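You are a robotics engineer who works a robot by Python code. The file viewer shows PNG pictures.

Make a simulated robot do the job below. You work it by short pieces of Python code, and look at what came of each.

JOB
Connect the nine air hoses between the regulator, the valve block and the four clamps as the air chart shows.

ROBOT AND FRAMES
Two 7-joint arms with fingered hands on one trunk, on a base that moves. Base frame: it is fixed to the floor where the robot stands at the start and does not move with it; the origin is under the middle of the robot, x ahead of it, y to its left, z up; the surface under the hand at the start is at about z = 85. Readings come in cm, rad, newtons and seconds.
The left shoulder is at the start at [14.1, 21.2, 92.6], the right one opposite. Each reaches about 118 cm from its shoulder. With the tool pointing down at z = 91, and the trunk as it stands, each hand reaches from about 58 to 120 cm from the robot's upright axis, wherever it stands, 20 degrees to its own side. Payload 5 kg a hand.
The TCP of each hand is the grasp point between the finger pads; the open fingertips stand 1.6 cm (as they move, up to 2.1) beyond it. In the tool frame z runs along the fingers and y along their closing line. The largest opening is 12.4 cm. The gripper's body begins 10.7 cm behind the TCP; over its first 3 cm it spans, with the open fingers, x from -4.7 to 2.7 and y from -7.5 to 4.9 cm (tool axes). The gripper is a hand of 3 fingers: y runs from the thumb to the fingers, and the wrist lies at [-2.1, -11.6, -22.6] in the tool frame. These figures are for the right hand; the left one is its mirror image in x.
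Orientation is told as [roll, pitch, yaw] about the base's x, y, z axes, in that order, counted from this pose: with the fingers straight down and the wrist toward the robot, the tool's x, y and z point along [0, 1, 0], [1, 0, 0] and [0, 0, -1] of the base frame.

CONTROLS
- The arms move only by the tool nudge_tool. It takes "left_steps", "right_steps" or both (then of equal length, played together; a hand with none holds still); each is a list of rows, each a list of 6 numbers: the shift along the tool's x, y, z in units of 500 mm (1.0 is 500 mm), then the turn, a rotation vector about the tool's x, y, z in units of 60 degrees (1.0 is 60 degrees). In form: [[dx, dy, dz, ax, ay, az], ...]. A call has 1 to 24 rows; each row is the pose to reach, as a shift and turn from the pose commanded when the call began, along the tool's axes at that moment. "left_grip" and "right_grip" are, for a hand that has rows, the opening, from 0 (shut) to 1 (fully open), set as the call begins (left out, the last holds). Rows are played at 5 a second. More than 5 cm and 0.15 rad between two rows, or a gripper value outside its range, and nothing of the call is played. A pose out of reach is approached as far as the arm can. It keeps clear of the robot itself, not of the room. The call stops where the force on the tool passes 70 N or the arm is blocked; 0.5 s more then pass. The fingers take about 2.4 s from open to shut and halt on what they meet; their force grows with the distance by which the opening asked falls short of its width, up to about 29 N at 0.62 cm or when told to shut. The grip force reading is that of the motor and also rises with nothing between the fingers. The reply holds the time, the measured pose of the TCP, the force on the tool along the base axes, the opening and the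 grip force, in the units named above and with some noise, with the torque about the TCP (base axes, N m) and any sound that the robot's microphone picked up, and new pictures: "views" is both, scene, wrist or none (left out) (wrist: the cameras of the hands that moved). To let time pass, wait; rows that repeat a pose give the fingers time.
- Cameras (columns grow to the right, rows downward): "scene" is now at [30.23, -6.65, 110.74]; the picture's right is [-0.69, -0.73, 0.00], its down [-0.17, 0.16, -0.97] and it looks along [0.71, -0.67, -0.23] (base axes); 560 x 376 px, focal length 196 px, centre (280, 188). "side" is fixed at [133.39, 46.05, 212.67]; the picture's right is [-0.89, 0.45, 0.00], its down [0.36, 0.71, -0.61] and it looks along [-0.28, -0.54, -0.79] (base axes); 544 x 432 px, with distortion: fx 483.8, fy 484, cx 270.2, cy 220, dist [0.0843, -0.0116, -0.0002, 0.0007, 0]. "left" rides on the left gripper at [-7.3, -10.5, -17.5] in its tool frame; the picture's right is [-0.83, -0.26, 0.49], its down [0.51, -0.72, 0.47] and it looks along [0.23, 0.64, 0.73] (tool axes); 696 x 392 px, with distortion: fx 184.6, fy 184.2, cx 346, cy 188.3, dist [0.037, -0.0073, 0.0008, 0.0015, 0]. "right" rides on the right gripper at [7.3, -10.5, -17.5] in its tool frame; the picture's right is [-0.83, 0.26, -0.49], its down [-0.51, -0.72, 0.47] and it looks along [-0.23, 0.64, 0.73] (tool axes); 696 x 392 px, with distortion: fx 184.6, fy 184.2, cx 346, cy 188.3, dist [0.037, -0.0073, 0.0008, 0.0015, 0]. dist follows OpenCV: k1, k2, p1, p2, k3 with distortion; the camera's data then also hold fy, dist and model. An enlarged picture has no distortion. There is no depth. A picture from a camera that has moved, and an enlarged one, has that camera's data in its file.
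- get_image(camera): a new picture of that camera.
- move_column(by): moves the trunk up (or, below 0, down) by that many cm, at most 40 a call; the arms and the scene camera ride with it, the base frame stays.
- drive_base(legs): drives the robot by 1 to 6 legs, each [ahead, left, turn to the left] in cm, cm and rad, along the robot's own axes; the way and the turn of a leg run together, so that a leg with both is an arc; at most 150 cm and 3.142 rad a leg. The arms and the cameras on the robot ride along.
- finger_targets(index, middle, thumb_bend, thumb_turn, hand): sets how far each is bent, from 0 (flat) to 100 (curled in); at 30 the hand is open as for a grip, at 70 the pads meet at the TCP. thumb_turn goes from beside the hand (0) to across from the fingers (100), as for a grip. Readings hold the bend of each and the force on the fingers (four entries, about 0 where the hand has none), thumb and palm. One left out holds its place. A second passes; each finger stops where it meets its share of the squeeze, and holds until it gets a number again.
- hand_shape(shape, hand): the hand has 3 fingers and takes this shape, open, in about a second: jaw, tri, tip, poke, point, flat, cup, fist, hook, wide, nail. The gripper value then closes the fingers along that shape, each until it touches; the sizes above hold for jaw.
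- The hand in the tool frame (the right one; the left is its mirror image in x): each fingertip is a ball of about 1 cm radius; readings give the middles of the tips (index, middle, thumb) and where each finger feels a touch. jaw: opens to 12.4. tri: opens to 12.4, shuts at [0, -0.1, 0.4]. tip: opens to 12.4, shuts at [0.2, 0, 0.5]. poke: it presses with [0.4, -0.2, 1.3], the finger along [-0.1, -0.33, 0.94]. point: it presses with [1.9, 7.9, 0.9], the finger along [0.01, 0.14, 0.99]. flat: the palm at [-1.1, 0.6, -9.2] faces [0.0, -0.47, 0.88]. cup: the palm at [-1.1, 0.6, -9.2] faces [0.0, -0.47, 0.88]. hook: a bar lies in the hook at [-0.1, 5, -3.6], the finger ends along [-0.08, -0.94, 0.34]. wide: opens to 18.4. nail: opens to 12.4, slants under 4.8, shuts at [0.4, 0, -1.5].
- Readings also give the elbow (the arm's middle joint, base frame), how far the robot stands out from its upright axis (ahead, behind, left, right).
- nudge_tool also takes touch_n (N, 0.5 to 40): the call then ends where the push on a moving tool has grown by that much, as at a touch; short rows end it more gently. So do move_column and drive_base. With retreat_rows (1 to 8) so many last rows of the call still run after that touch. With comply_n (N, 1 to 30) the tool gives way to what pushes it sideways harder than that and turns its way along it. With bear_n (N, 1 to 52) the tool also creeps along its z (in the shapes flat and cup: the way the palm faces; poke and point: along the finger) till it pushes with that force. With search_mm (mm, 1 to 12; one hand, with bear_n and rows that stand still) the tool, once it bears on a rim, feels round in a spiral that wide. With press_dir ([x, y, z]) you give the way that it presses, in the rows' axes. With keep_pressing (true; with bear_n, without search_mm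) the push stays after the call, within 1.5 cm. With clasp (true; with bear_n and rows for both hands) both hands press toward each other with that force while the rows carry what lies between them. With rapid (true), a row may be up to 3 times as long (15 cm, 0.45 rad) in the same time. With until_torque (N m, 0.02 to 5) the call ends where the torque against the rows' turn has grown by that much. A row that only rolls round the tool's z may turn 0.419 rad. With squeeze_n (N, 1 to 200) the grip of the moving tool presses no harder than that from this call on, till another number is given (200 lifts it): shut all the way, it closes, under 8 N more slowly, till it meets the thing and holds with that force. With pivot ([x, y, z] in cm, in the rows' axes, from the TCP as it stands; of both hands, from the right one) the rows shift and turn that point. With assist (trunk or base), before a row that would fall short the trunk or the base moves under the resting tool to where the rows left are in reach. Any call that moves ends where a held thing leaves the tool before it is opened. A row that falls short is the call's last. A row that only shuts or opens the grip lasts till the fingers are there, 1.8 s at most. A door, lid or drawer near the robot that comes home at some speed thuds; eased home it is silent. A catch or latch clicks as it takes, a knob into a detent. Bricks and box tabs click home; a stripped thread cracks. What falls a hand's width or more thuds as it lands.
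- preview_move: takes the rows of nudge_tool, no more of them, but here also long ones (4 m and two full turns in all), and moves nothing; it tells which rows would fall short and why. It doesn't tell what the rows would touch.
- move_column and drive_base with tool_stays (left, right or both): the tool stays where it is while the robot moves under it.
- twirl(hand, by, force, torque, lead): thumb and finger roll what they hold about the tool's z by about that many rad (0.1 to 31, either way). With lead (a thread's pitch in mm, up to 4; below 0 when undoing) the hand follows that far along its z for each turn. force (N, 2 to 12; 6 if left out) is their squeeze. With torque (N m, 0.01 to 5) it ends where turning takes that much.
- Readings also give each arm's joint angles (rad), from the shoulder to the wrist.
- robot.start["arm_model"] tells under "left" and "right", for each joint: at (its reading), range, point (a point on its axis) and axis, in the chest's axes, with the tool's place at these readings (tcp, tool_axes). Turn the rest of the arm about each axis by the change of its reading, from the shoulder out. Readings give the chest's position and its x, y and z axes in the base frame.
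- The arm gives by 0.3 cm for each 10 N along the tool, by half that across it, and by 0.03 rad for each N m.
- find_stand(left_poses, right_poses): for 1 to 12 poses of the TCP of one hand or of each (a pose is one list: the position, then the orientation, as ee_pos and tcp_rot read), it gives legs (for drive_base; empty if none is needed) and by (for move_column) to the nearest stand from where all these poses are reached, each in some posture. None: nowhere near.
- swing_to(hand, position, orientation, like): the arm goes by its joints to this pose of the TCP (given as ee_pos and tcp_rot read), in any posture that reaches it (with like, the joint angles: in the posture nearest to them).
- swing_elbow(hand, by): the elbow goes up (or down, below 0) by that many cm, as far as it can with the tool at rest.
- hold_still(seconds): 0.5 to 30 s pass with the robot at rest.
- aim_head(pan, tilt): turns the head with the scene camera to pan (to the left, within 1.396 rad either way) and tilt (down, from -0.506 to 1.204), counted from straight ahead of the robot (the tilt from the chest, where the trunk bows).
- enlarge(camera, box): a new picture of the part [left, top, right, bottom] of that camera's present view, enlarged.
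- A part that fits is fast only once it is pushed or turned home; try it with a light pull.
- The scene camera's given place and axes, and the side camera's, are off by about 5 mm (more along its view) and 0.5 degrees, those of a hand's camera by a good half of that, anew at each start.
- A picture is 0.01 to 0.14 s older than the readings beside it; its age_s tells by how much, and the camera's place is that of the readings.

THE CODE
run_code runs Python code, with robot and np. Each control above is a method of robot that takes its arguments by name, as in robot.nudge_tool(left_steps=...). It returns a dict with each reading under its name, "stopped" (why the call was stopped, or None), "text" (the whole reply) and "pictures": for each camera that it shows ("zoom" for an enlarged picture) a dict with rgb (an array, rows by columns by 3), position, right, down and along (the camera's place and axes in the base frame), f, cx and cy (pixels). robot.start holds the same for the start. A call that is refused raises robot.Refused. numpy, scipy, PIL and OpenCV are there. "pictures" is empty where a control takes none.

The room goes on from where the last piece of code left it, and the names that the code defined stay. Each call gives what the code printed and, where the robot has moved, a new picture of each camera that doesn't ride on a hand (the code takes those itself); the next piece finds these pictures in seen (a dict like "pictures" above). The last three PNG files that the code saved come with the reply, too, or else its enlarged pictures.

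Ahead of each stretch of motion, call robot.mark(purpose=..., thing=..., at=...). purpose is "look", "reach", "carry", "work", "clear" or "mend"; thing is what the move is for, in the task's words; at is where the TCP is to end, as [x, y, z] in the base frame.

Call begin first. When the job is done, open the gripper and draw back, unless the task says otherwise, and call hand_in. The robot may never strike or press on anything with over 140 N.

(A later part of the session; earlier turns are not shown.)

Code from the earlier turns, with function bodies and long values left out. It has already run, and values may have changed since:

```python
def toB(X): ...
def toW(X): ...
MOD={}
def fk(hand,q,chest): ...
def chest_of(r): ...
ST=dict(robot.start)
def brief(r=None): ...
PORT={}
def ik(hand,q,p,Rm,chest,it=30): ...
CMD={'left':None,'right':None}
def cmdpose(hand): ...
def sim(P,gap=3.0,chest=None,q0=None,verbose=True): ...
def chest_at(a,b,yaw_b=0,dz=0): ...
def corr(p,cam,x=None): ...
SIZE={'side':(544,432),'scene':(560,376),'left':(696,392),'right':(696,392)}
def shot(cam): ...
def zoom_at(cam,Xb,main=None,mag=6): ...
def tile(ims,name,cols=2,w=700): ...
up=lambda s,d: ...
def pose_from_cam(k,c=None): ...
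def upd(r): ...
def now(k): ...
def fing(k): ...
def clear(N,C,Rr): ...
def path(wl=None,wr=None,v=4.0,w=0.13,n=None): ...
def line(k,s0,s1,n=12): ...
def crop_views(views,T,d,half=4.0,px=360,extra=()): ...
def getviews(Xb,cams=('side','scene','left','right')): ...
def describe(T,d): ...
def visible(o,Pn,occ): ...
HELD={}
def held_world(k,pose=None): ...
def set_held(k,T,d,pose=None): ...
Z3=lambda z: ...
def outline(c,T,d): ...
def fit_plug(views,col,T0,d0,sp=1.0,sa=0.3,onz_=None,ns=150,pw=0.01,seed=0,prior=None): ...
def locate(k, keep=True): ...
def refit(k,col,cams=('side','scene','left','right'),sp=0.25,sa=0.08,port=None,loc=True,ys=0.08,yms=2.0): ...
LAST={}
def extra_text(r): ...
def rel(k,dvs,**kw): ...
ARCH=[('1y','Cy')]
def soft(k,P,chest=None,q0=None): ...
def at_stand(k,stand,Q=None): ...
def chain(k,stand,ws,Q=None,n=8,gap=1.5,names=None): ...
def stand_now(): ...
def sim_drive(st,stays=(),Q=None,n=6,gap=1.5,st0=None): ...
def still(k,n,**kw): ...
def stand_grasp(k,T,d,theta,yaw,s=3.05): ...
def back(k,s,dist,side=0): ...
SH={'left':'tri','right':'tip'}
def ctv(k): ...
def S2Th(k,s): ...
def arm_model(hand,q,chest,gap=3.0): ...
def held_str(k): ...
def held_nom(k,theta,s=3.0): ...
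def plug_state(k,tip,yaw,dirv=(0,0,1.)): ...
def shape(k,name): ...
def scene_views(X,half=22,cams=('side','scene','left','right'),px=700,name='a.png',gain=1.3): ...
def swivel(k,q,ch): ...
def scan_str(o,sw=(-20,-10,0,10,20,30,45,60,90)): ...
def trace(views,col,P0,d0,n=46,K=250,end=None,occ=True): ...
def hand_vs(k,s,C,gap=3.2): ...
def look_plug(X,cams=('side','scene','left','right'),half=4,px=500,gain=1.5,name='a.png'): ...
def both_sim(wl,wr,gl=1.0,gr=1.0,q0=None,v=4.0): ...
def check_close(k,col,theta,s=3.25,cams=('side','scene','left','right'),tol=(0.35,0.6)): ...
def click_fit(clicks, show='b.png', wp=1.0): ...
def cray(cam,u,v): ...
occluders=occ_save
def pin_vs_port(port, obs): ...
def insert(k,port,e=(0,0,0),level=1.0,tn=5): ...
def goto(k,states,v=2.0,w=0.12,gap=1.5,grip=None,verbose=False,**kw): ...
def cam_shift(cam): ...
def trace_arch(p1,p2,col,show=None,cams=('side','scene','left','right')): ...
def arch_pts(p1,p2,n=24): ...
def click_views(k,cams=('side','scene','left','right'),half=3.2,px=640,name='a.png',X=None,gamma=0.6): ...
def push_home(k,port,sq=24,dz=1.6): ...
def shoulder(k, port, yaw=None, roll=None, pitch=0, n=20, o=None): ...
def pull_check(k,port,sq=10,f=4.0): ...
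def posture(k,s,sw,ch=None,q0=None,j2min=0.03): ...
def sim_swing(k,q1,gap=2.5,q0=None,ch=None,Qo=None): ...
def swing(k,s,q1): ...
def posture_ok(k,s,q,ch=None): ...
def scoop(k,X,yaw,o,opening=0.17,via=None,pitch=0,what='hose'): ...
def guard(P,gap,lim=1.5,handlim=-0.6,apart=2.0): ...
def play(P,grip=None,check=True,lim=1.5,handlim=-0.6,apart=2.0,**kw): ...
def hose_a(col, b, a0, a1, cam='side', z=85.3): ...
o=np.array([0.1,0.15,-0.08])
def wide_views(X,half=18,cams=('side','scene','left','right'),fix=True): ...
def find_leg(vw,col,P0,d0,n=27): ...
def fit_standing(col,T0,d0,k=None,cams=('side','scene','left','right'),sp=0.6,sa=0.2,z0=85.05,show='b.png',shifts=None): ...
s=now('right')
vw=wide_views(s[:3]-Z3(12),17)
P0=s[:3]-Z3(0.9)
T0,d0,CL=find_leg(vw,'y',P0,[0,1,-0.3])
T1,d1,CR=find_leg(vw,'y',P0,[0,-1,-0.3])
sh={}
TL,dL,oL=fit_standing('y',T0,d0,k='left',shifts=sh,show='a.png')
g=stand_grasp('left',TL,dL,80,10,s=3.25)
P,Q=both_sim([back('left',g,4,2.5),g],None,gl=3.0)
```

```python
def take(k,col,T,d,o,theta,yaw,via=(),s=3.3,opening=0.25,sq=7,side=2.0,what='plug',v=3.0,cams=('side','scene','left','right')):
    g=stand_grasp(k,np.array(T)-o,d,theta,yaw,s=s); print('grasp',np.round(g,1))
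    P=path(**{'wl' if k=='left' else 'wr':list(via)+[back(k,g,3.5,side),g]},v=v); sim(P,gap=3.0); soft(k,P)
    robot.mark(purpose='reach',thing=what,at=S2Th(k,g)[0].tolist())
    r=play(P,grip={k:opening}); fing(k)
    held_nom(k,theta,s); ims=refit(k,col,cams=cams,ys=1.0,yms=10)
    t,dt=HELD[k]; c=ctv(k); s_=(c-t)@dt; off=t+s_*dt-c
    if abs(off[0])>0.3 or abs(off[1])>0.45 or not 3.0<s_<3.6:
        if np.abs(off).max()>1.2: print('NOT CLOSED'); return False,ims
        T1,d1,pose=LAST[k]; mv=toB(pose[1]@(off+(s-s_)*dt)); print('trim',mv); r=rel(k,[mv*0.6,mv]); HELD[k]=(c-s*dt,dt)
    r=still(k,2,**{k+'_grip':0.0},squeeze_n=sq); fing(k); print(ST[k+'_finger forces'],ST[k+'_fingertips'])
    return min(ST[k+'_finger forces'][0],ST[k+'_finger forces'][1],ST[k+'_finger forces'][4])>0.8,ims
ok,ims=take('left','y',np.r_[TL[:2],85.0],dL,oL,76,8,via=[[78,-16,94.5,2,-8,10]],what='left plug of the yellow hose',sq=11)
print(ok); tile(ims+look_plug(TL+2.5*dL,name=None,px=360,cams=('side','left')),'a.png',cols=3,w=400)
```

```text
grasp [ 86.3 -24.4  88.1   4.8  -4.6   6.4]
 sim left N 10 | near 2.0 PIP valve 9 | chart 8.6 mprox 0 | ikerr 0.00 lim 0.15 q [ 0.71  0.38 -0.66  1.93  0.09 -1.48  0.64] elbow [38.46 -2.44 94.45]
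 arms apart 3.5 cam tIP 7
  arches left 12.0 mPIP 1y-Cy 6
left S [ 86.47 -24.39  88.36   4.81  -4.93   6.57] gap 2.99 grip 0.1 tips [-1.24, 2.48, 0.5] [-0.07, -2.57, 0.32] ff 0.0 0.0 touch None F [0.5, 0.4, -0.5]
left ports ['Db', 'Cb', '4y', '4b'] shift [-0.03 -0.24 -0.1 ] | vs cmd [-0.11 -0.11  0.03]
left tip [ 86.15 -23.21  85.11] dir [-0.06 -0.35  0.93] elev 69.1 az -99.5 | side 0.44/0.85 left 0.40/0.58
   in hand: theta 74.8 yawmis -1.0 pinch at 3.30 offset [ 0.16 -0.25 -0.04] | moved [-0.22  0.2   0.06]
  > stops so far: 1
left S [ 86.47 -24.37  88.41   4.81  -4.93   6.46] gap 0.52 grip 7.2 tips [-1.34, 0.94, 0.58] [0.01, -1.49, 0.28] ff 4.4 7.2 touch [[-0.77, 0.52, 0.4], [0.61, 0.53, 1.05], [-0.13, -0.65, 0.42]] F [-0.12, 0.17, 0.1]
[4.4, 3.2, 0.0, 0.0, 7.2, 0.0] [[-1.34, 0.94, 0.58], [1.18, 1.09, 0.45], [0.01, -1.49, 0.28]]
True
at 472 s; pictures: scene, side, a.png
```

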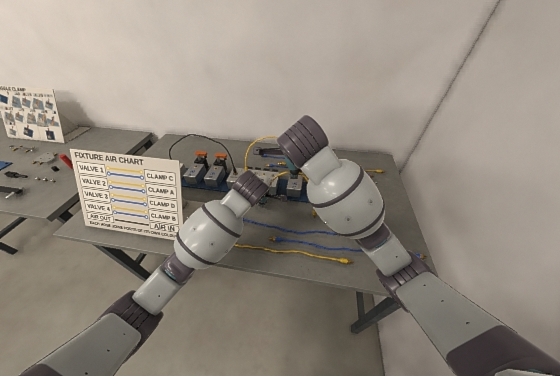

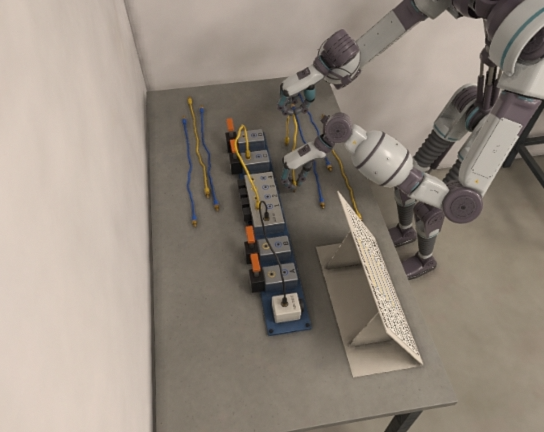

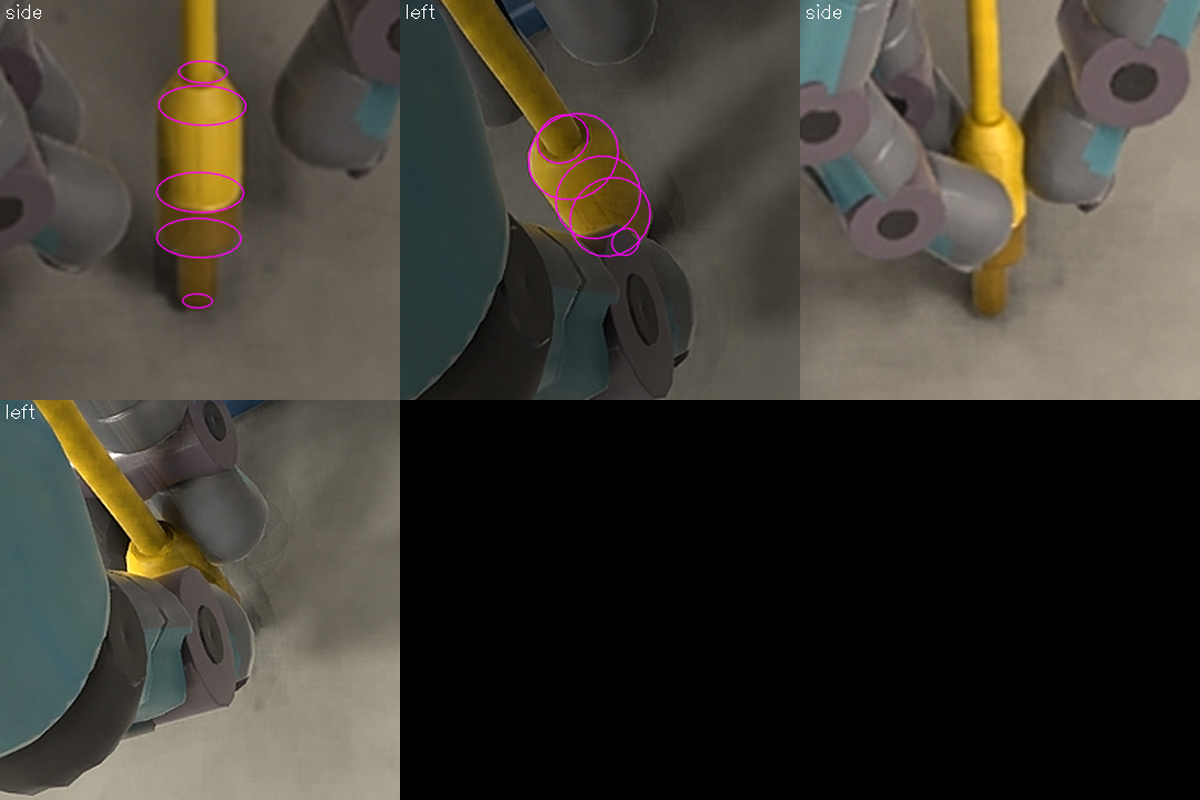

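```python
def hang(Lend,Rmid,Rend,sq=13,what='hose'):
    sL=now('left'); sR=now('right'); Lend=np.array(Lend,float); Rmid=np.array(Rmid,float); Rend=np.array(Rend,float)
    L1=sL+np.array([0.8,1.5,8,0,0,0]); L1[3:]+=0.25*(Lend[3:]-sL[3:])
    P=path(wl=[L1],wr=[Rmid],v=2.5); sim(P,gap=0.5)
    robot.mark(purpose='carry',thing=what,at=S2Th('left',Lend)[0].tolist())
    r=still('left',1,left_grip=0.0,squeeze_n=sq)
    r=play(P); fing('left')
    L2=(L1+Lend)/2+np.array([0,2.5,0,0,0,0]); R2=Rend.copy(); R2[2]=Rmid[2]+1.5; R2[1]=Rend[1]+1.5; R2[3:]=(Rmid[3:]+Rend[3:])/2
    P=path(wl=[L2,Lend],wr=[R2,Rend],v=2.5); sim(P,gap={'left':0.5,'right':3.5})
    r=play(P,grip={'right':0.28}); print(extra_text(r)); fing('left'); print(ST['left_finger forces'],ST['left_fingertips'])
hang([89.5,-27,120.6,3,-17,8],[84.5,-42,108,0,-8,-8],[81.5,-54,104,4,-5,-20],what='yellow hose'); brief()
scene_views([85,-38,102],half=22,px=800);
```

```text
sim left N 5 | near 2.9 PIP valve 0 | chart 12.5 fa19 0 | ikerr 0.00 lim 0.43 q [ 0.78  0.39 -0.61  2.01  0.12 -1.57  0.61] elbow [40.99 -1.51 96.19]
 sim right N 5 | near 4.6 el2 table 3 | chart 32.0 cam 0 | ikerr 0.00 lim 0.02 q [ 0.85  0.34 -0.58  2.2   0.   -1.99  0.86] elbow [ 56.6  -72.56  97.61]
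 arms apart 2.3 wr1 cam 4
  > stops so far: 1
left S [ 87.43 -22.71  96.62   4.3   -8.02   6.57] gap 0.17 grip 13.1 tips [-1.19, 0.63, 0.51] [0.02, -1.3, 0.25] ff 6.4 10.4 touch [[-0.75, 0.5, 0.36], [0.75, 0.48, 0.91], [-0.14, -0.58, 0.38]] F [0.3, 0.0, -0.2]
 sim left N 12 | near 7.1 mtip valve 0 | chart 12.4 el2 11 | ikerr 0.00 lim 0.13 q [ 1.12  0.25 -0.57  2.09  0.15 -1.87  0.6 ] elbow [ 54.44  -5.33 105.53]
 sim right N 12 | near -1.4 el1 wallR 10 | chart 34.7 cam 0 | ikerr 0.00 lim 0.00 q [ 0.74  0.67 -0.55  2.32  0.21 -1.94  1.2 ] elbow [ 51.57 -87.63 101.02]
 arms apart 2.7 wr1 cam 0
GUARD: ['right wall 2.5 row 3', "right arm (0.9, 'el1', 'wallR') row 4", 'right wall 0.9 row 4'] ... ["right arm (-1.4, 'el1', 'wallR') row 11", 'right wall -1.4 row 11']
Traceback (most recent call last):
  File "code224", line 11, in <module>
    hang([89.5,-27,120.6,3,-17,8],[84.5,-42,108,0,-8,-8],[81.5,-54,104,4,-5,-20],what='yellow hose'); brief()
    ~~~~^^^^^^^^^^^^^^^^^^^^^^^^^^^^^^^^^^^^^^^^^^^^^^^^^^^^^^^^^^^^^^^^^^^^^^^^^^^^^^^^^^^^^^^^^^^^
  File "code224", line 10, in hang
    r=play(P,grip={'right':0.28}); print(extra_text(r)); fing('left'); print(ST['left_finger forces'],ST['left_fingertips'])
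  File "code219", line 25, in play
    if m: print('GUARD:',m[:3],'...',m[-2:]); raise RuntimeError('guard')
                                              ^^^^^^^^^^^^^^^^^^^^^^^^^^^
RuntimeError: guard
at 475 s; pictures: scene, side
```

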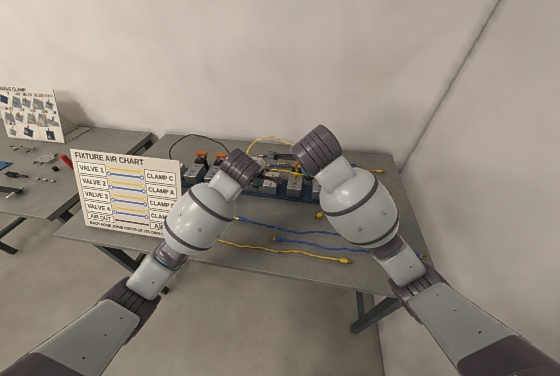

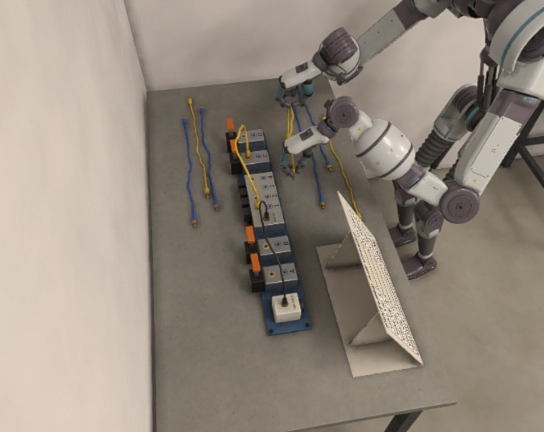

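```python
brief(); print('sw',swivel('right',np.array(ST['right_joint angles']),chest_of(ST)))
sR=now('right')
for sw in (30,22):
    q=posture('right',sR,sw); print(sw,np.round(q,2),np.round(toB(fk('right',q,chest_of(ST))[2][3]),1))
    for Rend in ([86,-53,103,4,-15,-5],):
        P=path(wl=[[88.5,-22,108,4,-12,8],[89.5,-27,120.6,3,-17,8]],wr=[[86,-51,109.5,2,-18,-5],Rend],v=2.5); Q=sim(P,gap={'left':0.5,'right':3.5},q0={'right':q})
        SH['right']='tri'; chain('right',stand_now(),[[84,-48,92,8,0,-10],[83.5,-45,88.2,8,0,-10],[91,-47,108,8,-8,5]],Q=Q); SH['right']='nail'
```

```text
t 474.6 stopped None base [6.35, -47.03, -0.125] chest [7.82, -47.21, 134.74] bow 15.4
  left tcpB [ 87.11 -22.78  97.  ] F [0.3, 0.0, -0.2] gap 0.17 grip 13.1 elbowB [40.61 -1.09 96.14] q [ 0.78  0.39 -0.6   2.01  0.13 -1.57  0.6 ]
  right tcpB [ 84.66 -42.4  106.31] F [0.1, 0.2, -0.3] gap 0.0 grip 4.9 elbowB [ 56.36 -72.48  97.71] q [ 0.85  0.34 -0.59  2.19  0.   -1.98  0.86]
sw 33.13324521862319
30 [ 0.82  0.31 -0.56  2.2  -0.03 -1.98  0.81] [ 55.6 -71.5  96.7]
 sim left N 12 | near 7.1 mtip valve 0 | chart 12.4 el2 11 | ikerr 0.00 lim 0.13 q [ 1.12  0.25 -0.57  2.09  0.15 -1.87  0.6 ] elbow [ 54.44  -5.35 105.52]
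 sim right N 12 | near 1.9 el1 wallR 10 | chart 34.6 cam 0 | ikerr 0.00 lim 0.04 q [ 0.57  0.54 -0.36  2.27  0.08 -1.59  0.8 ] elbow [ 46.06 -84.03  95.41]
 arms apart 2.5 wr1 cam 0
   r [ 84 -48  92   8   0 -10] near 2.6 el1 wallR | chart 39.7 | e0.0 lim0.25 q [ 0.53  0.41 -0.4   2.15  0.11 -1.67  0.9 ] el [ 44 -78  92]
   r [ 84 -45  88   8   0 -10] near 2.0 mtip table | chart 36.5 | e0.0 lim0.34 q [ 0.51  0.37 -0.46  2.1   0.04 -1.61  0.93] el [ 43 -77  91]
   r [ 91 -47 108   8  -8   5] near 4.5 mtip table | chart 37.1 | e0.0 lim0.32 q [ 0.81  0.44 -0.34  2.13  0.36 -1.69  0.66] el [ 55 -78  99]
22 [ 0.76  0.2  -0.47  2.2  -0.15 -1.96  0.67] [ 53.  -67.1  94.2]
 sim left N 12 | near 7.1 mtip valve 0 | chart 12.4 el2 11 | ikerr 0.00 lim 0.13 q [ 1.12  0.25 -0.57  2.09  0.15 -1.87  0.6 ] elbow [ 54.44  -5.35 105.52]
 sim right N 12 | near 4.1 el2 table 0 | chart 34.6 cam 0 | ikerr 0.00 lim 0.05 q [ 0.51  0.4  -0.25  2.27  0.01 -1.6   0.64] elbow [ 43.9  -78.49  91.99]
 arms apart 2.5 wr1 cam 0
   r [ 84 -48  92   8   0 -10] near 5.8 mtip table | chart 39.7 | e0.0 lim0.25 q [ 0.48  0.27 -0.29  2.15  0.02 -1.68  0.74] el [ 42 -73  90]
   r [ 84 -45  88   8   0 -10] near 2.0 mtip table | chart 36.5 | e0.0 lim0.33 q [ 0.45  0.24 -0.35  2.1  -0.04 -1.61  0.77] el [ 40 -72  89]
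   r [ 91 -47 108   8  -8   5] near 4.3 el2 table | chart 37.1 | e0.0 lim0.27 q [ 0.77  0.31 -0.24  2.13  0.27 -1.74  0.52] el [ 54 -73  96]
at 475 s; pictures: none, as the robot has not moved
```

```python
def elbow(k,by):
    r=upd(robot.swing_elbow(hand=k,by=by)); CMD[k]=None; q=np.array(ST[k+'_joint angles']); print('elbow',extra_text(r).replace('stops so far: 1',''),q,toB(ST[k+'_elbow']),'sw %.0f'%swivel(k,q,chest_of(ST)))
robot.mark(purpose='carry',thing='yellow hose',at=toW([89.5,-27,120.6]).tolist())
elbow('right',-2.7)
P=path(wl=[[88.5,-21.5,108,4,-12,8],[89.5,-27,120.6,3,-17,8]],wr=[[86,-51,109.5,2,-18,-5],[86,-53,103,4,-15,-5]],v=2.5); Q=sim(P,gap={'left':0.5,'right':3.5})
r=play(P,grip={'right':0.28}); print(extra_text(r)); fing('left'); print(ST['left_finger forces'],ST['left_fingertips']); brief()
scene_views([85,-38,102],half=22,px=800);
```

```text
elbow  [ 0.78  0.23 -0.49  2.19 -0.12 -1.97  0.7 ] [ 53.99 -68.04  94.72] sw 24
 sim left N 12 | near 7.1 mtip valve 0 | chart 12.4 el2 11 | ikerr 0.00 lim 0.13 q [ 1.12  0.26 -0.57  2.09  0.15 -1.87  0.6 ] elbow [ 54.45  -5.3  105.55]
 sim right N 12 | near 4.0 el2 table 0 | chart 34.7 cam 0 | ikerr 0.00 lim 0.05 q [ 0.53  0.44 -0.28  2.27  0.03 -1.6   0.68] elbow [ 44.48 -79.96  92.73]
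 arms apart 2.6 wr1 cam 0
stops so far: 1
left S [ 89.41 -26.85 120.72   2.92 -16.73   8.06] gap 0.21 grip 13.0 tips [-1.32, 0.58, 0.41] [0.13, -1.35, 0.28] ff 6.7 10.9 touch [[-0.7, 0.43, 0.36], [0.71, 0.46, 0.89], [-0.1, -0.57, 0.39]] F [-0.5, 0.3, -1.0]
[6.7, 7.9, 0.0, 0.1, 10.9, 0.0] [[-1.32, 0.58, 0.41], [1.32, 1.04, 0.5], [0.13, -1.35, 0.28]]
t 478.4 stopped None base [6.35, -47.02, -0.125] chest [7.87, -47.22, 134.68] bow 15.5
  left tcpB [ 89.04 -26.92 121.04] F [-0.5, 0.3, -1.0] gap 0.21 grip 13.0 elbowB [ 54.63  -5.09 105.36] q [ 1.12  0.26 -0.57  2.09  0.16 -1.88  0.6 ]
  right tcpB [ 86.51 -53.12 101.73] F [0.9, -0.6, -0.3] gap 3.46 grip 0.1 elbowB [ 44.57 -79.49  92.67] q [ 0.53  0.43 -0.28  2.27  0.02 -1.61  0.68]
at 479 s; pictures: scene, side, a.png
```

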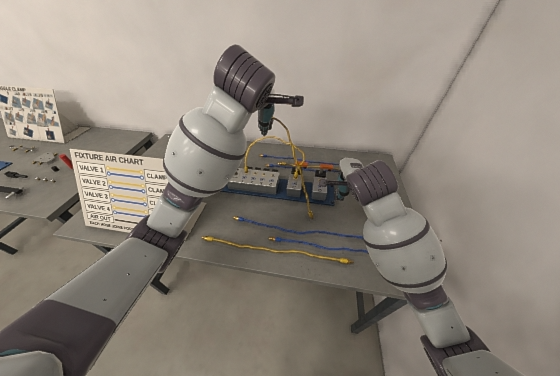

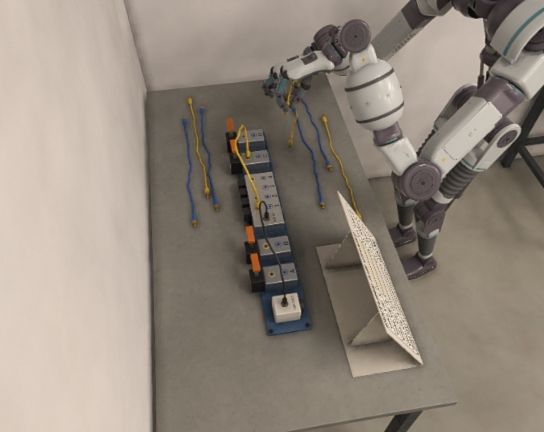

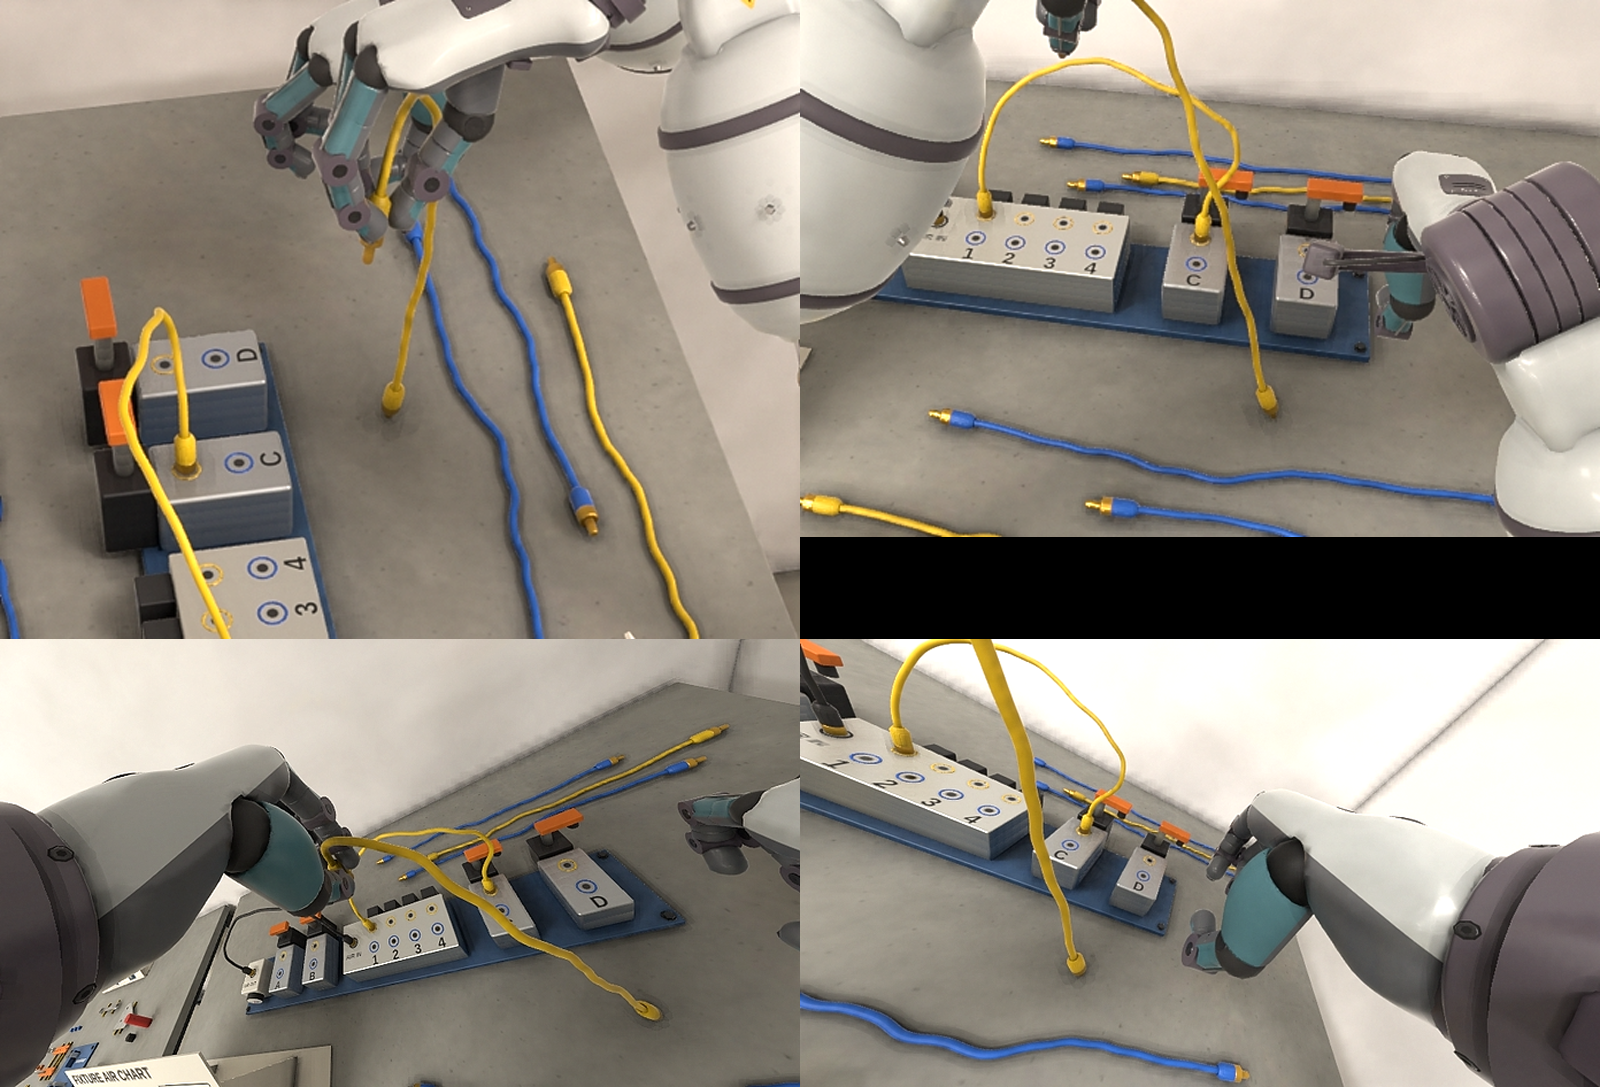

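```python
robot.mark(purpose='reach',thing='right plug of the yellow hose',at=toW([83,-44,88.2]).tolist())
r=still('left',1,left_grip=0.0,squeeze_n=10); fing('left'); print(ST['left_finger forces'],ST['left_fingertips'])
shape('right','tri'); CMD['right']=None
sh={}; TR,dR,oR=fit_standing('y',[83,-44.5,85],[-0.15,0.25,0.95],k='right',shifts=sh,sp=1.0)
vw=wide_views(TR+Z3(10),14); C=trace(vw,'y',TR+4.5*dR,dR,n=22)
for th in (78,):
    for yaw in (-25,-10):
        g=stand_grasp('right',TR,dR,th,yaw,s=3.3); print(th,yaw,np.round(g,1),hand_vs('right',g,C[2:]))
```

```text
> stops so far: 1
left S [ 89.4  -26.84 120.71   2.92 -16.73   8.06] gap 0.24 grip 10.1 tips [-1.29, 0.67, 0.39] [-0.03, -1.43, 0.33] ff 6.5 8.9 touch [[-0.68, 0.37, 0.44], [0.73, 0.5, 0.86], [-0.07, -0.54, 0.41]] F [-0.25, 0.05, -0.43]
[6.5, 8.2, 0.0, 0.1, 8.9, 0.0] [[-1.29, 0.67, 0.39], [1.32, 1.04, 0.5], [-0.03, -1.43, 0.33]]
left ports [] shift [0. 0. 0.] | vs cmd [-0.28  0.31  0.14]
right ports ['Dy', 'Db', 'Cb', '4y', '4b', '3y', '3b', '2b'] shift [ 0.02  0.01 -0.  ] | vs cmd [ 0.   -0.09 -0.06]
scene ports ['Cb', '4y', '4b', '3y', '3b', '2y', '2b', '1b'] shift [-0.02  0.06  0.02]
tip [ 83.59 -45.92  85.04] dir [-0.06  0.34  0.94] elev 70.0 az 100.4 | side 0.30/0.69 scene 0.29/0.72 left 0.06/0.62 right 0.48/0.69
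78 -25 [ 83.4 -44.8  88.1  -4.8 -10.9 -21.7] (-1.0, 'palm1')
78 -10 [ 83.4 -44.8  88.1  -6.9  -6.5  -7.8] (-1.1, 'palm2')
at 481 s; pictures: scene, side, b.png
```

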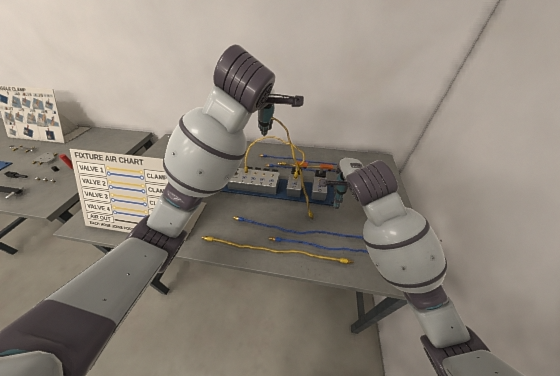

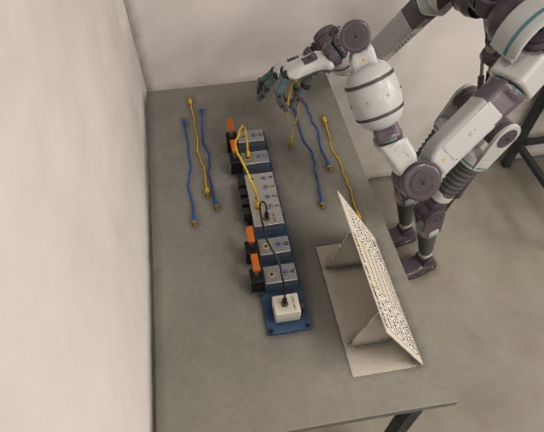

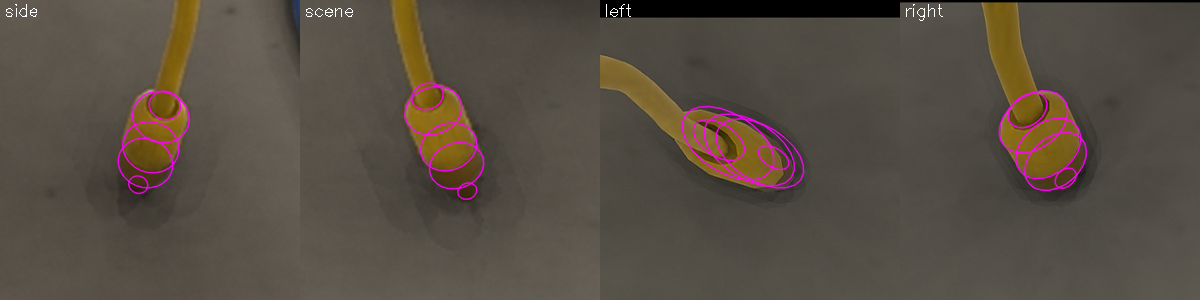

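```python
ok,ims=take('right','y',np.r_[TR[:2],85.0],dR,oR,73,-18,via=[[84,-51,98,2,-10,-12]],what='right plug of the yellow hose',sq=9,v=1.4)
print(ok); fing('left'); tile(ims+look_plug(TR+2.5*dR,name=None,px=360,cams=('side','right')),'a.png',cols=3,w=400)
```

```text
grasp [ 83.4 -44.7  88.2  -1.   -8.9 -15.1]
 sim right N 14 | near 2.5 mtip table 13 | chart 31.6 cam 13 | ikerr 0.00 lim 0.24 q [ 0.49  0.27 -0.53  2.08 -0.33 -1.68  0.89] elbow [ 41.6  -71.82  89.28]
 arms apart 13.4 fa19 cam 8
  arches right 13.9 MCP 1y-Cy 13
right S [ 83.46 -44.74  88.2   -0.69  -8.77 -14.85] gap 3.19 grip 0.0 tips [1.11, 2.53, 0.56] [0.02, -2.7, 0.36] ff 0.0 0.0 touch None F [0.4, 0.2, -0.1]
right ports ['Db', 'Cb', '4y', '4b', '3y', '3b', '2b'] shift [-0.1  -0.08 -0.16] | vs cmd [ 0.14 -0.06 -0.08]
right tip [ 83.66 -46.    85.06] dir [-0.08  0.38  0.92] elev 67.3 az 101.7 | side 0.29/0.69 right 0.38/0.68
   in hand: theta 70.8 yawmis -1.7 pinch at 3.27 offset [-0.02 -0.12 -0.  ] | moved [-0.06 -0.12  0.08]
  > stops so far: 1
right S [ 83.48 -44.74  88.24  -0.69  -8.77 -14.85] gap 0.49 grip 6.7 tips [1.33, 1.18, 0.59] [-0.05, -1.33, 0.29] ff 3.9 4.9 touch [[0.84, 0.68, 0.42], [-0.65, 0.59, 1.15], [0.18, -0.66, 0.38]] F [-0.01, -0.13, 0.23]
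[3.9, 2.0, 0.1, 0.0, 4.9, 0.0] [[1.33, 1.18, 0.59], [-1.12, 1.02, 0.4], [-0.05, -1.33, 0.29]]
True
left S [ 89.4  -26.84 120.71   2.92 -16.73   8.06] gap 0.26 grip 9.9 tips [-1.14, 0.62, 0.48] [-0.03, -1.43, 0.33] ff 8.3 7.9 touch [[-0.68, 0.45, 0.38], [0.7, 0.54, 0.92], [-0.07, -0.64, 0.42]] F [0.06, 0.14, -0.54]
at 486 s; pictures: scene, side, a.png
```

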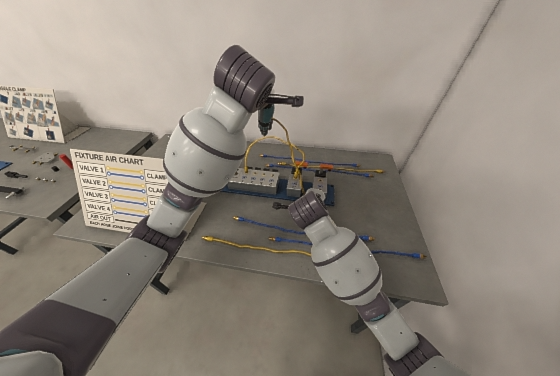

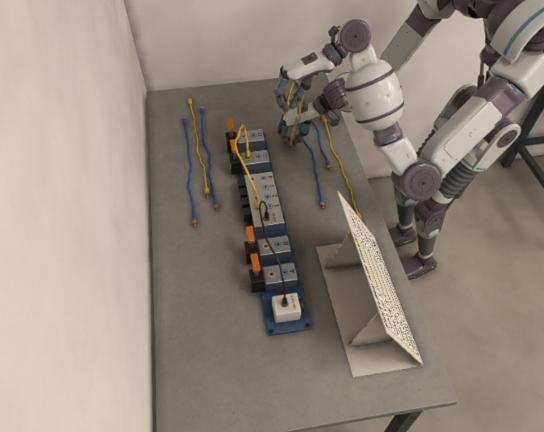

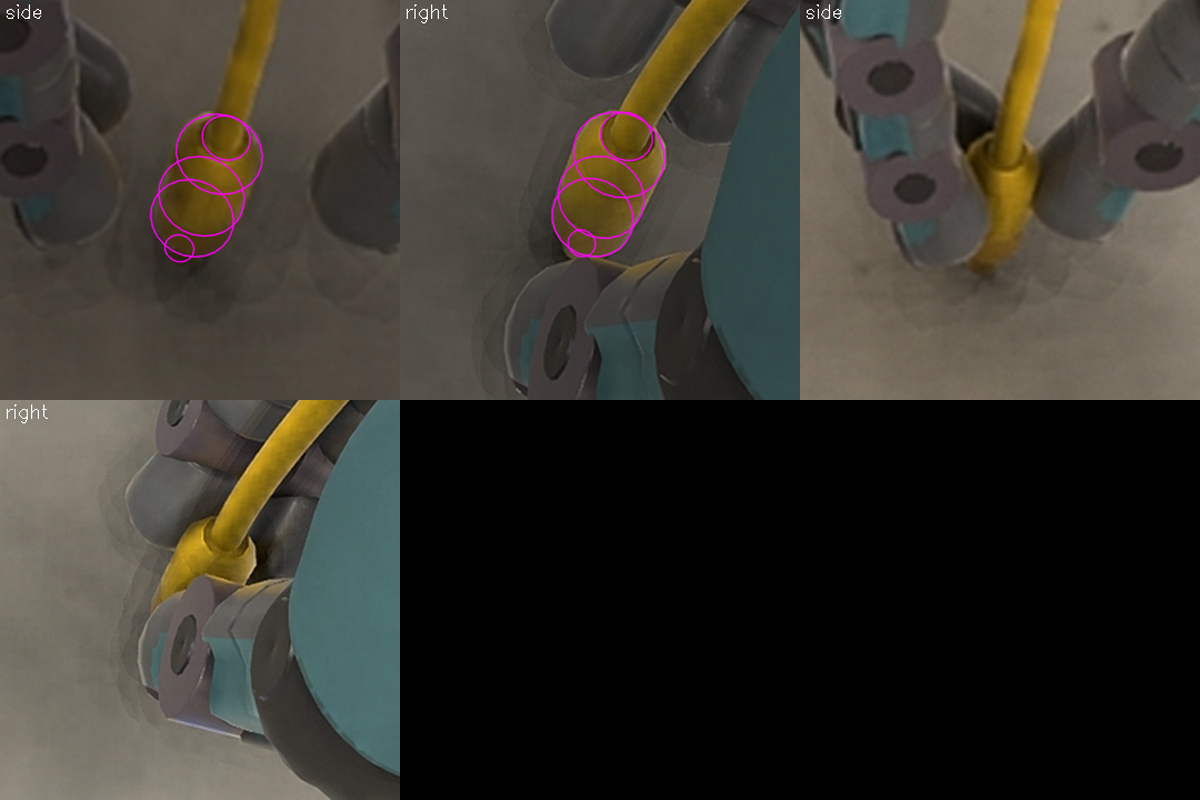

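```python
def arch_clear(k,q,ch,gap=1.0):
    N,C,Rr=arm_model(k,q,ch,gap); out=[]
    for ar in ARCH:
        D=np.linalg.norm(C[:,None]-arch_pts(*ar)[None],axis=2).min(1)-Rr-0.3; j=np.argmin(D)
        if D[j]<1.5: out.append('%s:%.1f %s'%('-'.join(ar),D[j],N[j]))
    return ', '.join(out)
def chain(k,stand,ws,Q=None,n=8,gap=1.5,names=None):
    ch=chest_at(*stand); q=np.array((Q or {}).get(k,ST[k+'_joint angles']),float); s0=at_stand(k,stand,{k:q}); rng=MOD[k]['rng']
    for j,s1 in enumerate(ws):
        wn=(99,);wc=(99,);lim=9;em=0
        s1=np.array(s1,float); s0[5]+=360*np.round((s1[5]-s0[5])/360)
        for p,Rm in line(k,s0,s1,n):
            q,e=ik(k,q,p,Rm,ch); c=clear(*arm_model(k,q,ch,gap)); wn=min(wn,c[0]); wc=min(wc,c[1]); em=max(em,e); lim=min(lim,np.minimum(q-rng[:,0],rng[:,1]-q).min())
        print('  ',k[0],np.round(s1).astype(int),'near',*wn,'| chart',wc[0],'| e%.1f lim%.2f'%(em,lim),'q',np.round(q[[0,1,3,5]],2),'el',np.round(toB(fk(k,q,ch)[2][3])).astype(int),arch_clear(k,q,ch,gap)); s0=s1
    return q
L1=[91,-21,108,-8,-10,15]; R1=[89,-45,106,8,-10,0]
P,Q=both_sim([L1],[R1],v=3)
held_nom('left',77,3.3)
for st in (stand_now(),(18,-54,19),(19,-52,10)):
    print('==',np.round(st)); Q2=sim_drive(st,stays=('left','right'),Q=Q)
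    for yaw in (10,35):
        hv=plug_state('left',PORT['2y']+Z3(1),yaw); chain('left',st,[hv+np.array([-7,0,1.5,0,0,0]),up(hv,-2.3)],Q=Q2,gap=1.0)
    chain('right',st,[[91,-43,107,8,-6,5],[98,-34,116,8,-4,25],[109,-24,115,7,-2,50]],Q=Q2)
```

```text
sim left N 8 | near 10.8 el1 table 3 | chart 12.0 fa19 7 | ikerr 0.00 lim 0.14 q [ 0.88  0.32 -0.43  2.01  0.23 -1.65  0.67] elbow [46.   -3.14 98.64]
 sim right N 8 | near 3.1 mtip table 0 | chart 31.9 cam 0 | ikerr 0.00 lim 0.28 q [ 0.72  0.3  -0.32  2.18  0.14 -1.72  0.63] elbow [ 51.9  -72.43  94.27]
 arms apart 6.9 cam cam 5
  arches left 10.4 PIP 1y-Cy 7
  arches right 10.3 PIP 1y-Cy 4
== [ 20. -43.  10.]
 drive left near 11.3 el1 table | chart 12.0 fa19 | lim 0.35 e 0.0 q [ 0.88  0.32 -0.43  2.01  0.23 -1.65  0.67] el [46 -3 99] S [ 91. -21. 108.  -8. -10.  15.]
 drive right near 4.6 el2 table | chart 40.3 cam | lim 0.28 e 0.0 q [ 0.72  0.3  -0.32  2.18  0.14 -1.72  0.63] el [ 52 -72  94] S [ 89. -45. 106.   8. -10.   0.]
 apart 7.3
   l [ 93 -18  97 -13   0  10] near 4.6 mtip valve | chart 4.9 | e0.0 lim0.38 q [ 0.82  0.34  1.78 -1.48] el [43 -2 97] 
   l [100 -18  93 -13   0  10] near 0.8 mtip valve | chart 2.2 | e0.0 lim0.54 q [ 0.9   0.28  1.54 -1.34] el [47 -5 99] 1y-Cy:-1.6 palm1
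   l [ 93 -18  97 -13   0  35] near 4.6 mtip valve | chart 9.1 | e0.0 lim0.35 q [ 0.8   0.25  1.83 -1.63] el [44 -7 96] 
   l [100 -18  93 -13   0  35] near 0.2 mDIP plug1y | chart 7.0 | e0.0 lim0.39 q [ 0.87  0.2   1.59 -1.48] el [47 -9 97] 1y-Cy:-1.0 MCP
   r [ 91 -43 107   8  -6   5] near 4.1 el2 table | chart 39.9 | e0.0 lim0.25 q [ 0.81  0.28  2.08 -1.75] el [ 55 -71  96] 
   r [ 98 -34 116   8  -4  25] near 4.4 el2 table | chart 36.6 | e0.0 lim0.25 q [ 1.11  0.18  1.76 -1.73] el [ 65 -64 105] 
   r [109 -24 115   7  -2  50] near 12.8 el2 table | chart 35.2 | e0.0 lim0.30 q [ 1.39  0.04  1.1  -1.5 ] el [ 71 -56 116] 
== [ 18 -54  19]
 drive left near 12.2 el1 table | chart 12.6 fa19 | lim 0.38 e 0.0 q [ 0.97  0.3  -0.44  1.83  0.36 -1.52  0.52] el [ 41 -10 101] S [ 91. -21. 108.  -8. -10.  15.]
 drive right near 3.1 el2 table | chart 40.3 cam | lim 0.24 e 0.0 q [ 0.76  0.27 -0.34  2.12  0.   -1.77  0.72] el [ 55 -76  95] S [ 89. -45. 106.   8. -10.   0.]
 apart 7.3
   l [ 93 -18  97 -13   0  10] near 4.6 mtip valve | chart 7.8 | e0.0 lim0.51 q [ 0.95  0.3   1.55 -1.39] el [ 40 -11 101] 
   l [100 -18  93 -13   0  10] near 0.8 mtip valve | chart 5.3 | e0.0 lim0.62 q [ 1.05  0.21  1.28 -1.24] el [ 45 -13 103] 1y-Cy:-1.6 palm1
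   l [ 93 -18  97 -13   0  35] near 4.6 mtip valve | chart 12.1 | e0.0 lim0.49 q [ 0.91  0.22  1.63 -1.5 ] el [ 41 -14  98] 
   l [100 -18  93 -13   0  35] near 0.2 mDIP plug1y | chart 10.2 | e0.0 lim0.52 q [ 1.    0.15  1.36 -1.34] el [ 45 -16 101] 1y-Cy:-1.0 MCP
   r [ 91 -43 107   8  -6   5] near 3.1 el2 table | chart 39.9 | e0.0 lim0.23 q [ 0.83  0.25  2.03 -1.78] el [ 58 -74  97] 
   r [ 98 -34 116   8  -4  25] near 4.3 el2 table | chart 36.6 | e0.0 lim0.23 q [ 1.13  0.17  1.69 -1.72] el [ 67 -67 106] 
   r [109 -24 115   7  -2  50] near 13.8 el2 table | chart 35.2 | e0.0 lim0.33 q [ 1.44  0.05  0.98 -1.43] el [ 71 -59 118] 
== [ 19 -52  10]
 drive left near 11.7 el1 table | chart 12.3 fa19 | lim 0.37 e 0.0 q [ 0.87  0.42 -0.32  1.96  0.35 -1.58  0.58] el [ 43  -8 100] S [ 91. -21. 108.  -8. -10.  15.]
 drive right near 4.3 el2 table | chart 40.3 cam | lim 0.27 e 0.0 q [ 0.8   0.19 -0.45  2.08  0.01 -1.74  0.69] el [ 54 -75  95] S [ 89. -45. 106.   8. -10.  -0.]
 apart 7.3
   l [ 93 -18  97 -13   0  10] near 4.6 mtip valve | chart 6.7 | e0.0 lim0.45 q [ 0.83  0.42  1.7  -1.43] el [41 -8 99] 
   l [100 -18  93 -13   0  10] near 0.8 mtip valve | chart 4.1 | e0.0 lim0.59 q [ 0.92  0.35  1.45 -1.3 ] el [ 46 -10 100] 1y-Cy:-1.6 palm1
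   l [ 93 -18  97 -13   0  35] near 4.6 mtip valve | chart 10.9 | e0.0 lim0.43 q [ 0.8   0.33  1.77 -1.56] el [ 42 -12  97] 
   l [100 -18  93 -13   0  35] near 0.2 mDIP plug1y | chart 9.1 | e0.0 lim0.46 q [ 0.89  0.28  1.53 -1.42] el [ 46 -14  98] 1y-Cy:-1.0 MCP
   r [ 91 -43 107   8  -6   5] near 4.2 el2 table | chart 39.9 | e0.0 lim0.26 q [ 0.87  0.16  1.98 -1.75] el [ 56 -73  97] 
   r [ 98 -34 116   8  -4  25] near 5.1 el2 table | chart 36.6 | e0.0 lim0.26 q [ 1.17  0.06  1.64 -1.69] el [ 65 -67 107] 
   r [109 -24 115   7  -2  50] near 14.6 el2 table | chart 35.2 | e0.0 lim0.31 q [ 1.48 -0.09  0.88 -1.39] el [ 70 -59 120]
at 486 s; pictures: none, as the robot has not moved
```

```python
def refit(k,col,cams=('side','scene','left','right'),sp=0.25,sa=0.08,port=None,loc=True,ys=0.3,yms=6.0,px=360):
    pose,dx=locate(k,keep=False) if loc else (pose_from_cam(k),np.zeros(3)); o='left' if k=='right' else 'right'
    T0,d0=held_world(k,pose); v=getviews(T0+1.5*d0,cams); occ=occluders(); vv=[]
    for cam,z in v:
        c=corr(z,cam); Pn,Nn,vis=outline(c,toW(T0),toW(d0))
        if (vis*visible(c['position'],Pn,occ)).mean()>0.1:
            z['position']=z['position']+(dx if cam==k else locate(o,keep=False)[1] if cam==o else cam_shift('scene') if cam=='scene' else 0); vv.append((cam,z))
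    yb=toB(pose[1][:,1]); xb=toB(pose[1][:,0]); mid=toB(pose[0]+pose[1]@(ctv(k)+np.array([0,0.05,0])))
    def prior(T,d):
        C=T+((mid-T)@d)*d; return (((C-mid)@yb)/ys)**2+(((C-mid)@xb)/max(ys,0.3))**2+((d-d0)@yb/np.radians(yms))**2
    T,d,sc=fit_plug(vv,col,T0,d0,sp=sp,sa=sa,pw=0.008,prior=prior); set_held(k,T,d,pose)
    print(k,describe(T,d),'|',sc); print('  ',held_str(k),'| moved',T-T0)
    ex=[]; LAST[k]=(T,d,pose); OFF[k]=toB(pose[0]-cmdpose(k)[0])
    if port:
        ph=np.linspace(0,2*np.pi,25); ex=[toW(PORT[port]+0.4*np.stack([np.cos(ph),np.sin(ph),0*ph],1))]; print('   tip - port',T-PORT[port])
    return crop_views(vv,T,d,extra=ex,half=3.2,px=px)
OFF={}
L1=[90,-19,103,-10,-5,22]; R1=[89,-44,105,8,-10,0]
P,Q=both_sim([L1],[R1],v=3)
robot.mark(purpose='carry',thing='yellow hose to valve port 2',at=P['left'][-1][0].tolist())
r=play(P); brief()
for k in('left','right'): fing(k); print(ST[k+'_finger forces'],ST[k+'_fingertips'])
held_nom('left',78,3.3); held_nom('right',76,3.3)
tile(refit('left','y',sa=0.15,px=450),'a.png',cols=4,w=450); tile(refit('right','y',sa=0.15,px=450),'b.png',cols=4,w=450)
```

```text
sim left N 8 | near 10.7 el1 table 3 | chart 10.9 fa19 7 | ikerr 0.00 lim 0.14 q [ 0.82  0.32 -0.4   1.99  0.2  -1.67  0.75] elbow [43.53 -3.52 96.75]
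 sim right N 8 | near 3.1 mtip table 0 | chart 31.9 cam 0 | ikerr 0.00 lim 0.30 q [ 0.71  0.29 -0.34  2.17  0.11 -1.71  0.64] elbow [ 51.52 -72.    93.94]
 arms apart 6.7 cam cam 5
  arches left 8.7 PIP 1y-Cy 7
  arches right 9.9 PIP 1y-Cy 4
t 488.1 stopped None base [6.35, -47.02, -0.125] chest [7.83, -47.21, 134.73] bow 15.4
  left tcpB [ 89.55 -19.02 103.79] F [0.5, -0.7, 0.6] gap 0.26 grip 10.3 elbowB [43.3  -3.68 96.66] q [ 0.81  0.32 -0.4   1.99  0.2  -1.67  0.74]
  right tcpB [ 88.52 -44.28 105.13] F [0.3, 0.6, -0.4] gap 0.51 grip 6.7 elbowB [ 51.7  -72.31  93.66] q [ 0.71  0.3  -0.34  2.17  0.12 -1.7   0.64]
left S [ 89.86 -18.97 103.4  -10.14  -5.44  21.59] gap 0.26 grip 10.3 tips [-1.14, 0.62, 0.48] [-0.03, -1.43, 0.33] ff 7.7 8.0 touch [[-0.69, 0.37, 0.41], [0.71, 0.5, 0.76], [0.01, -0.53, 0.38]] F [0.5, -0.7, 0.6]
[7.7, 8.6, 0.0, 0.1, 8.0, 0.1] [[-1.14, 0.62, 0.48], [1.28, 0.92, 0.44], [-0.03, -1.43, 0.33]]
right S [ 88.85 -44.22 104.77   7.73 -10.14   0.44] gap 0.51 grip 6.7 tips [1.31, 1.13, 0.51] [-0.02, -1.49, 0.26] ff 5.9 6.6 touch [[0.87, 0.61, 0.41], [-0.61, 0.49, 0.9], [0.19, -0.57, 0.42]] F [0.3, 0.6, -0.4]
[5.9, 1.5, 0.0, 0.0, 6.6, 0.0] [[1.31, 1.13, 0.51], [-1.12, 1.02, 0.4], [-0.02, -1.49, 0.26]]
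left ports ['Dy', 'Db', 'Cb', '4y', '4b', '3y', '3b', '2y', '2b'] shift [ 0.01 -0.15 -0.02] | vs cmd [-0.26 -0.15  0.28]
scene ports ['Dy', 'Db', 'Cb', '4y', '4b', '3y', '3b', '2y', '2b', '1b'] shift [-0.01  0.06  0.01]
right ports ['Cb', '4y', '4b', '3y', '3b', '2b'] shift [-0.01  0.07  0.1 ] | vs cmd [-0.13 -0.05 -0.08]
left tip [ 89.92 -19.22  99.9 ] dir [-0.09  0.09  0.99] elev 82.5 az 136.8 | side 0.04/0.40 scene 0.07/0.37 left 0.15/0.43 right 0.24/0.57
   in hand: theta 86.8 yawmis 2.2 pinch at 3.38 offset [ 0.26 -0.05 -0.02] | moved [-0.07 -0.3  -0.1 ]
right ports ['Cb', '4y', '4b', '3y', '3b', '2b'] shift [-0.01  0.07  0.1 ] | vs cmd [-0.13 -0.05 -0.08]
scene ports ['Dy', 'Db', 'Cb', '4y', '4b', '3y', '3b', '2y', '2b', '1b'] shift [-0.02  0.06  0.02]
right tip [ 89.34 -44.46 101.76] dir [-0.18  0.11  0.98] elev 77.8 az 148.0 | side 0.22/0.54 scene 0.02/0.18 right 0.17/0.40
   in hand: theta 75.8 yawmis -0.3 pinch at 3.22 offset [-0.06 -0.12 -0.01] | moved [-0.11 -0.06  0.07]
at 488 s; pictures: scene, side, a.png, b.png
```

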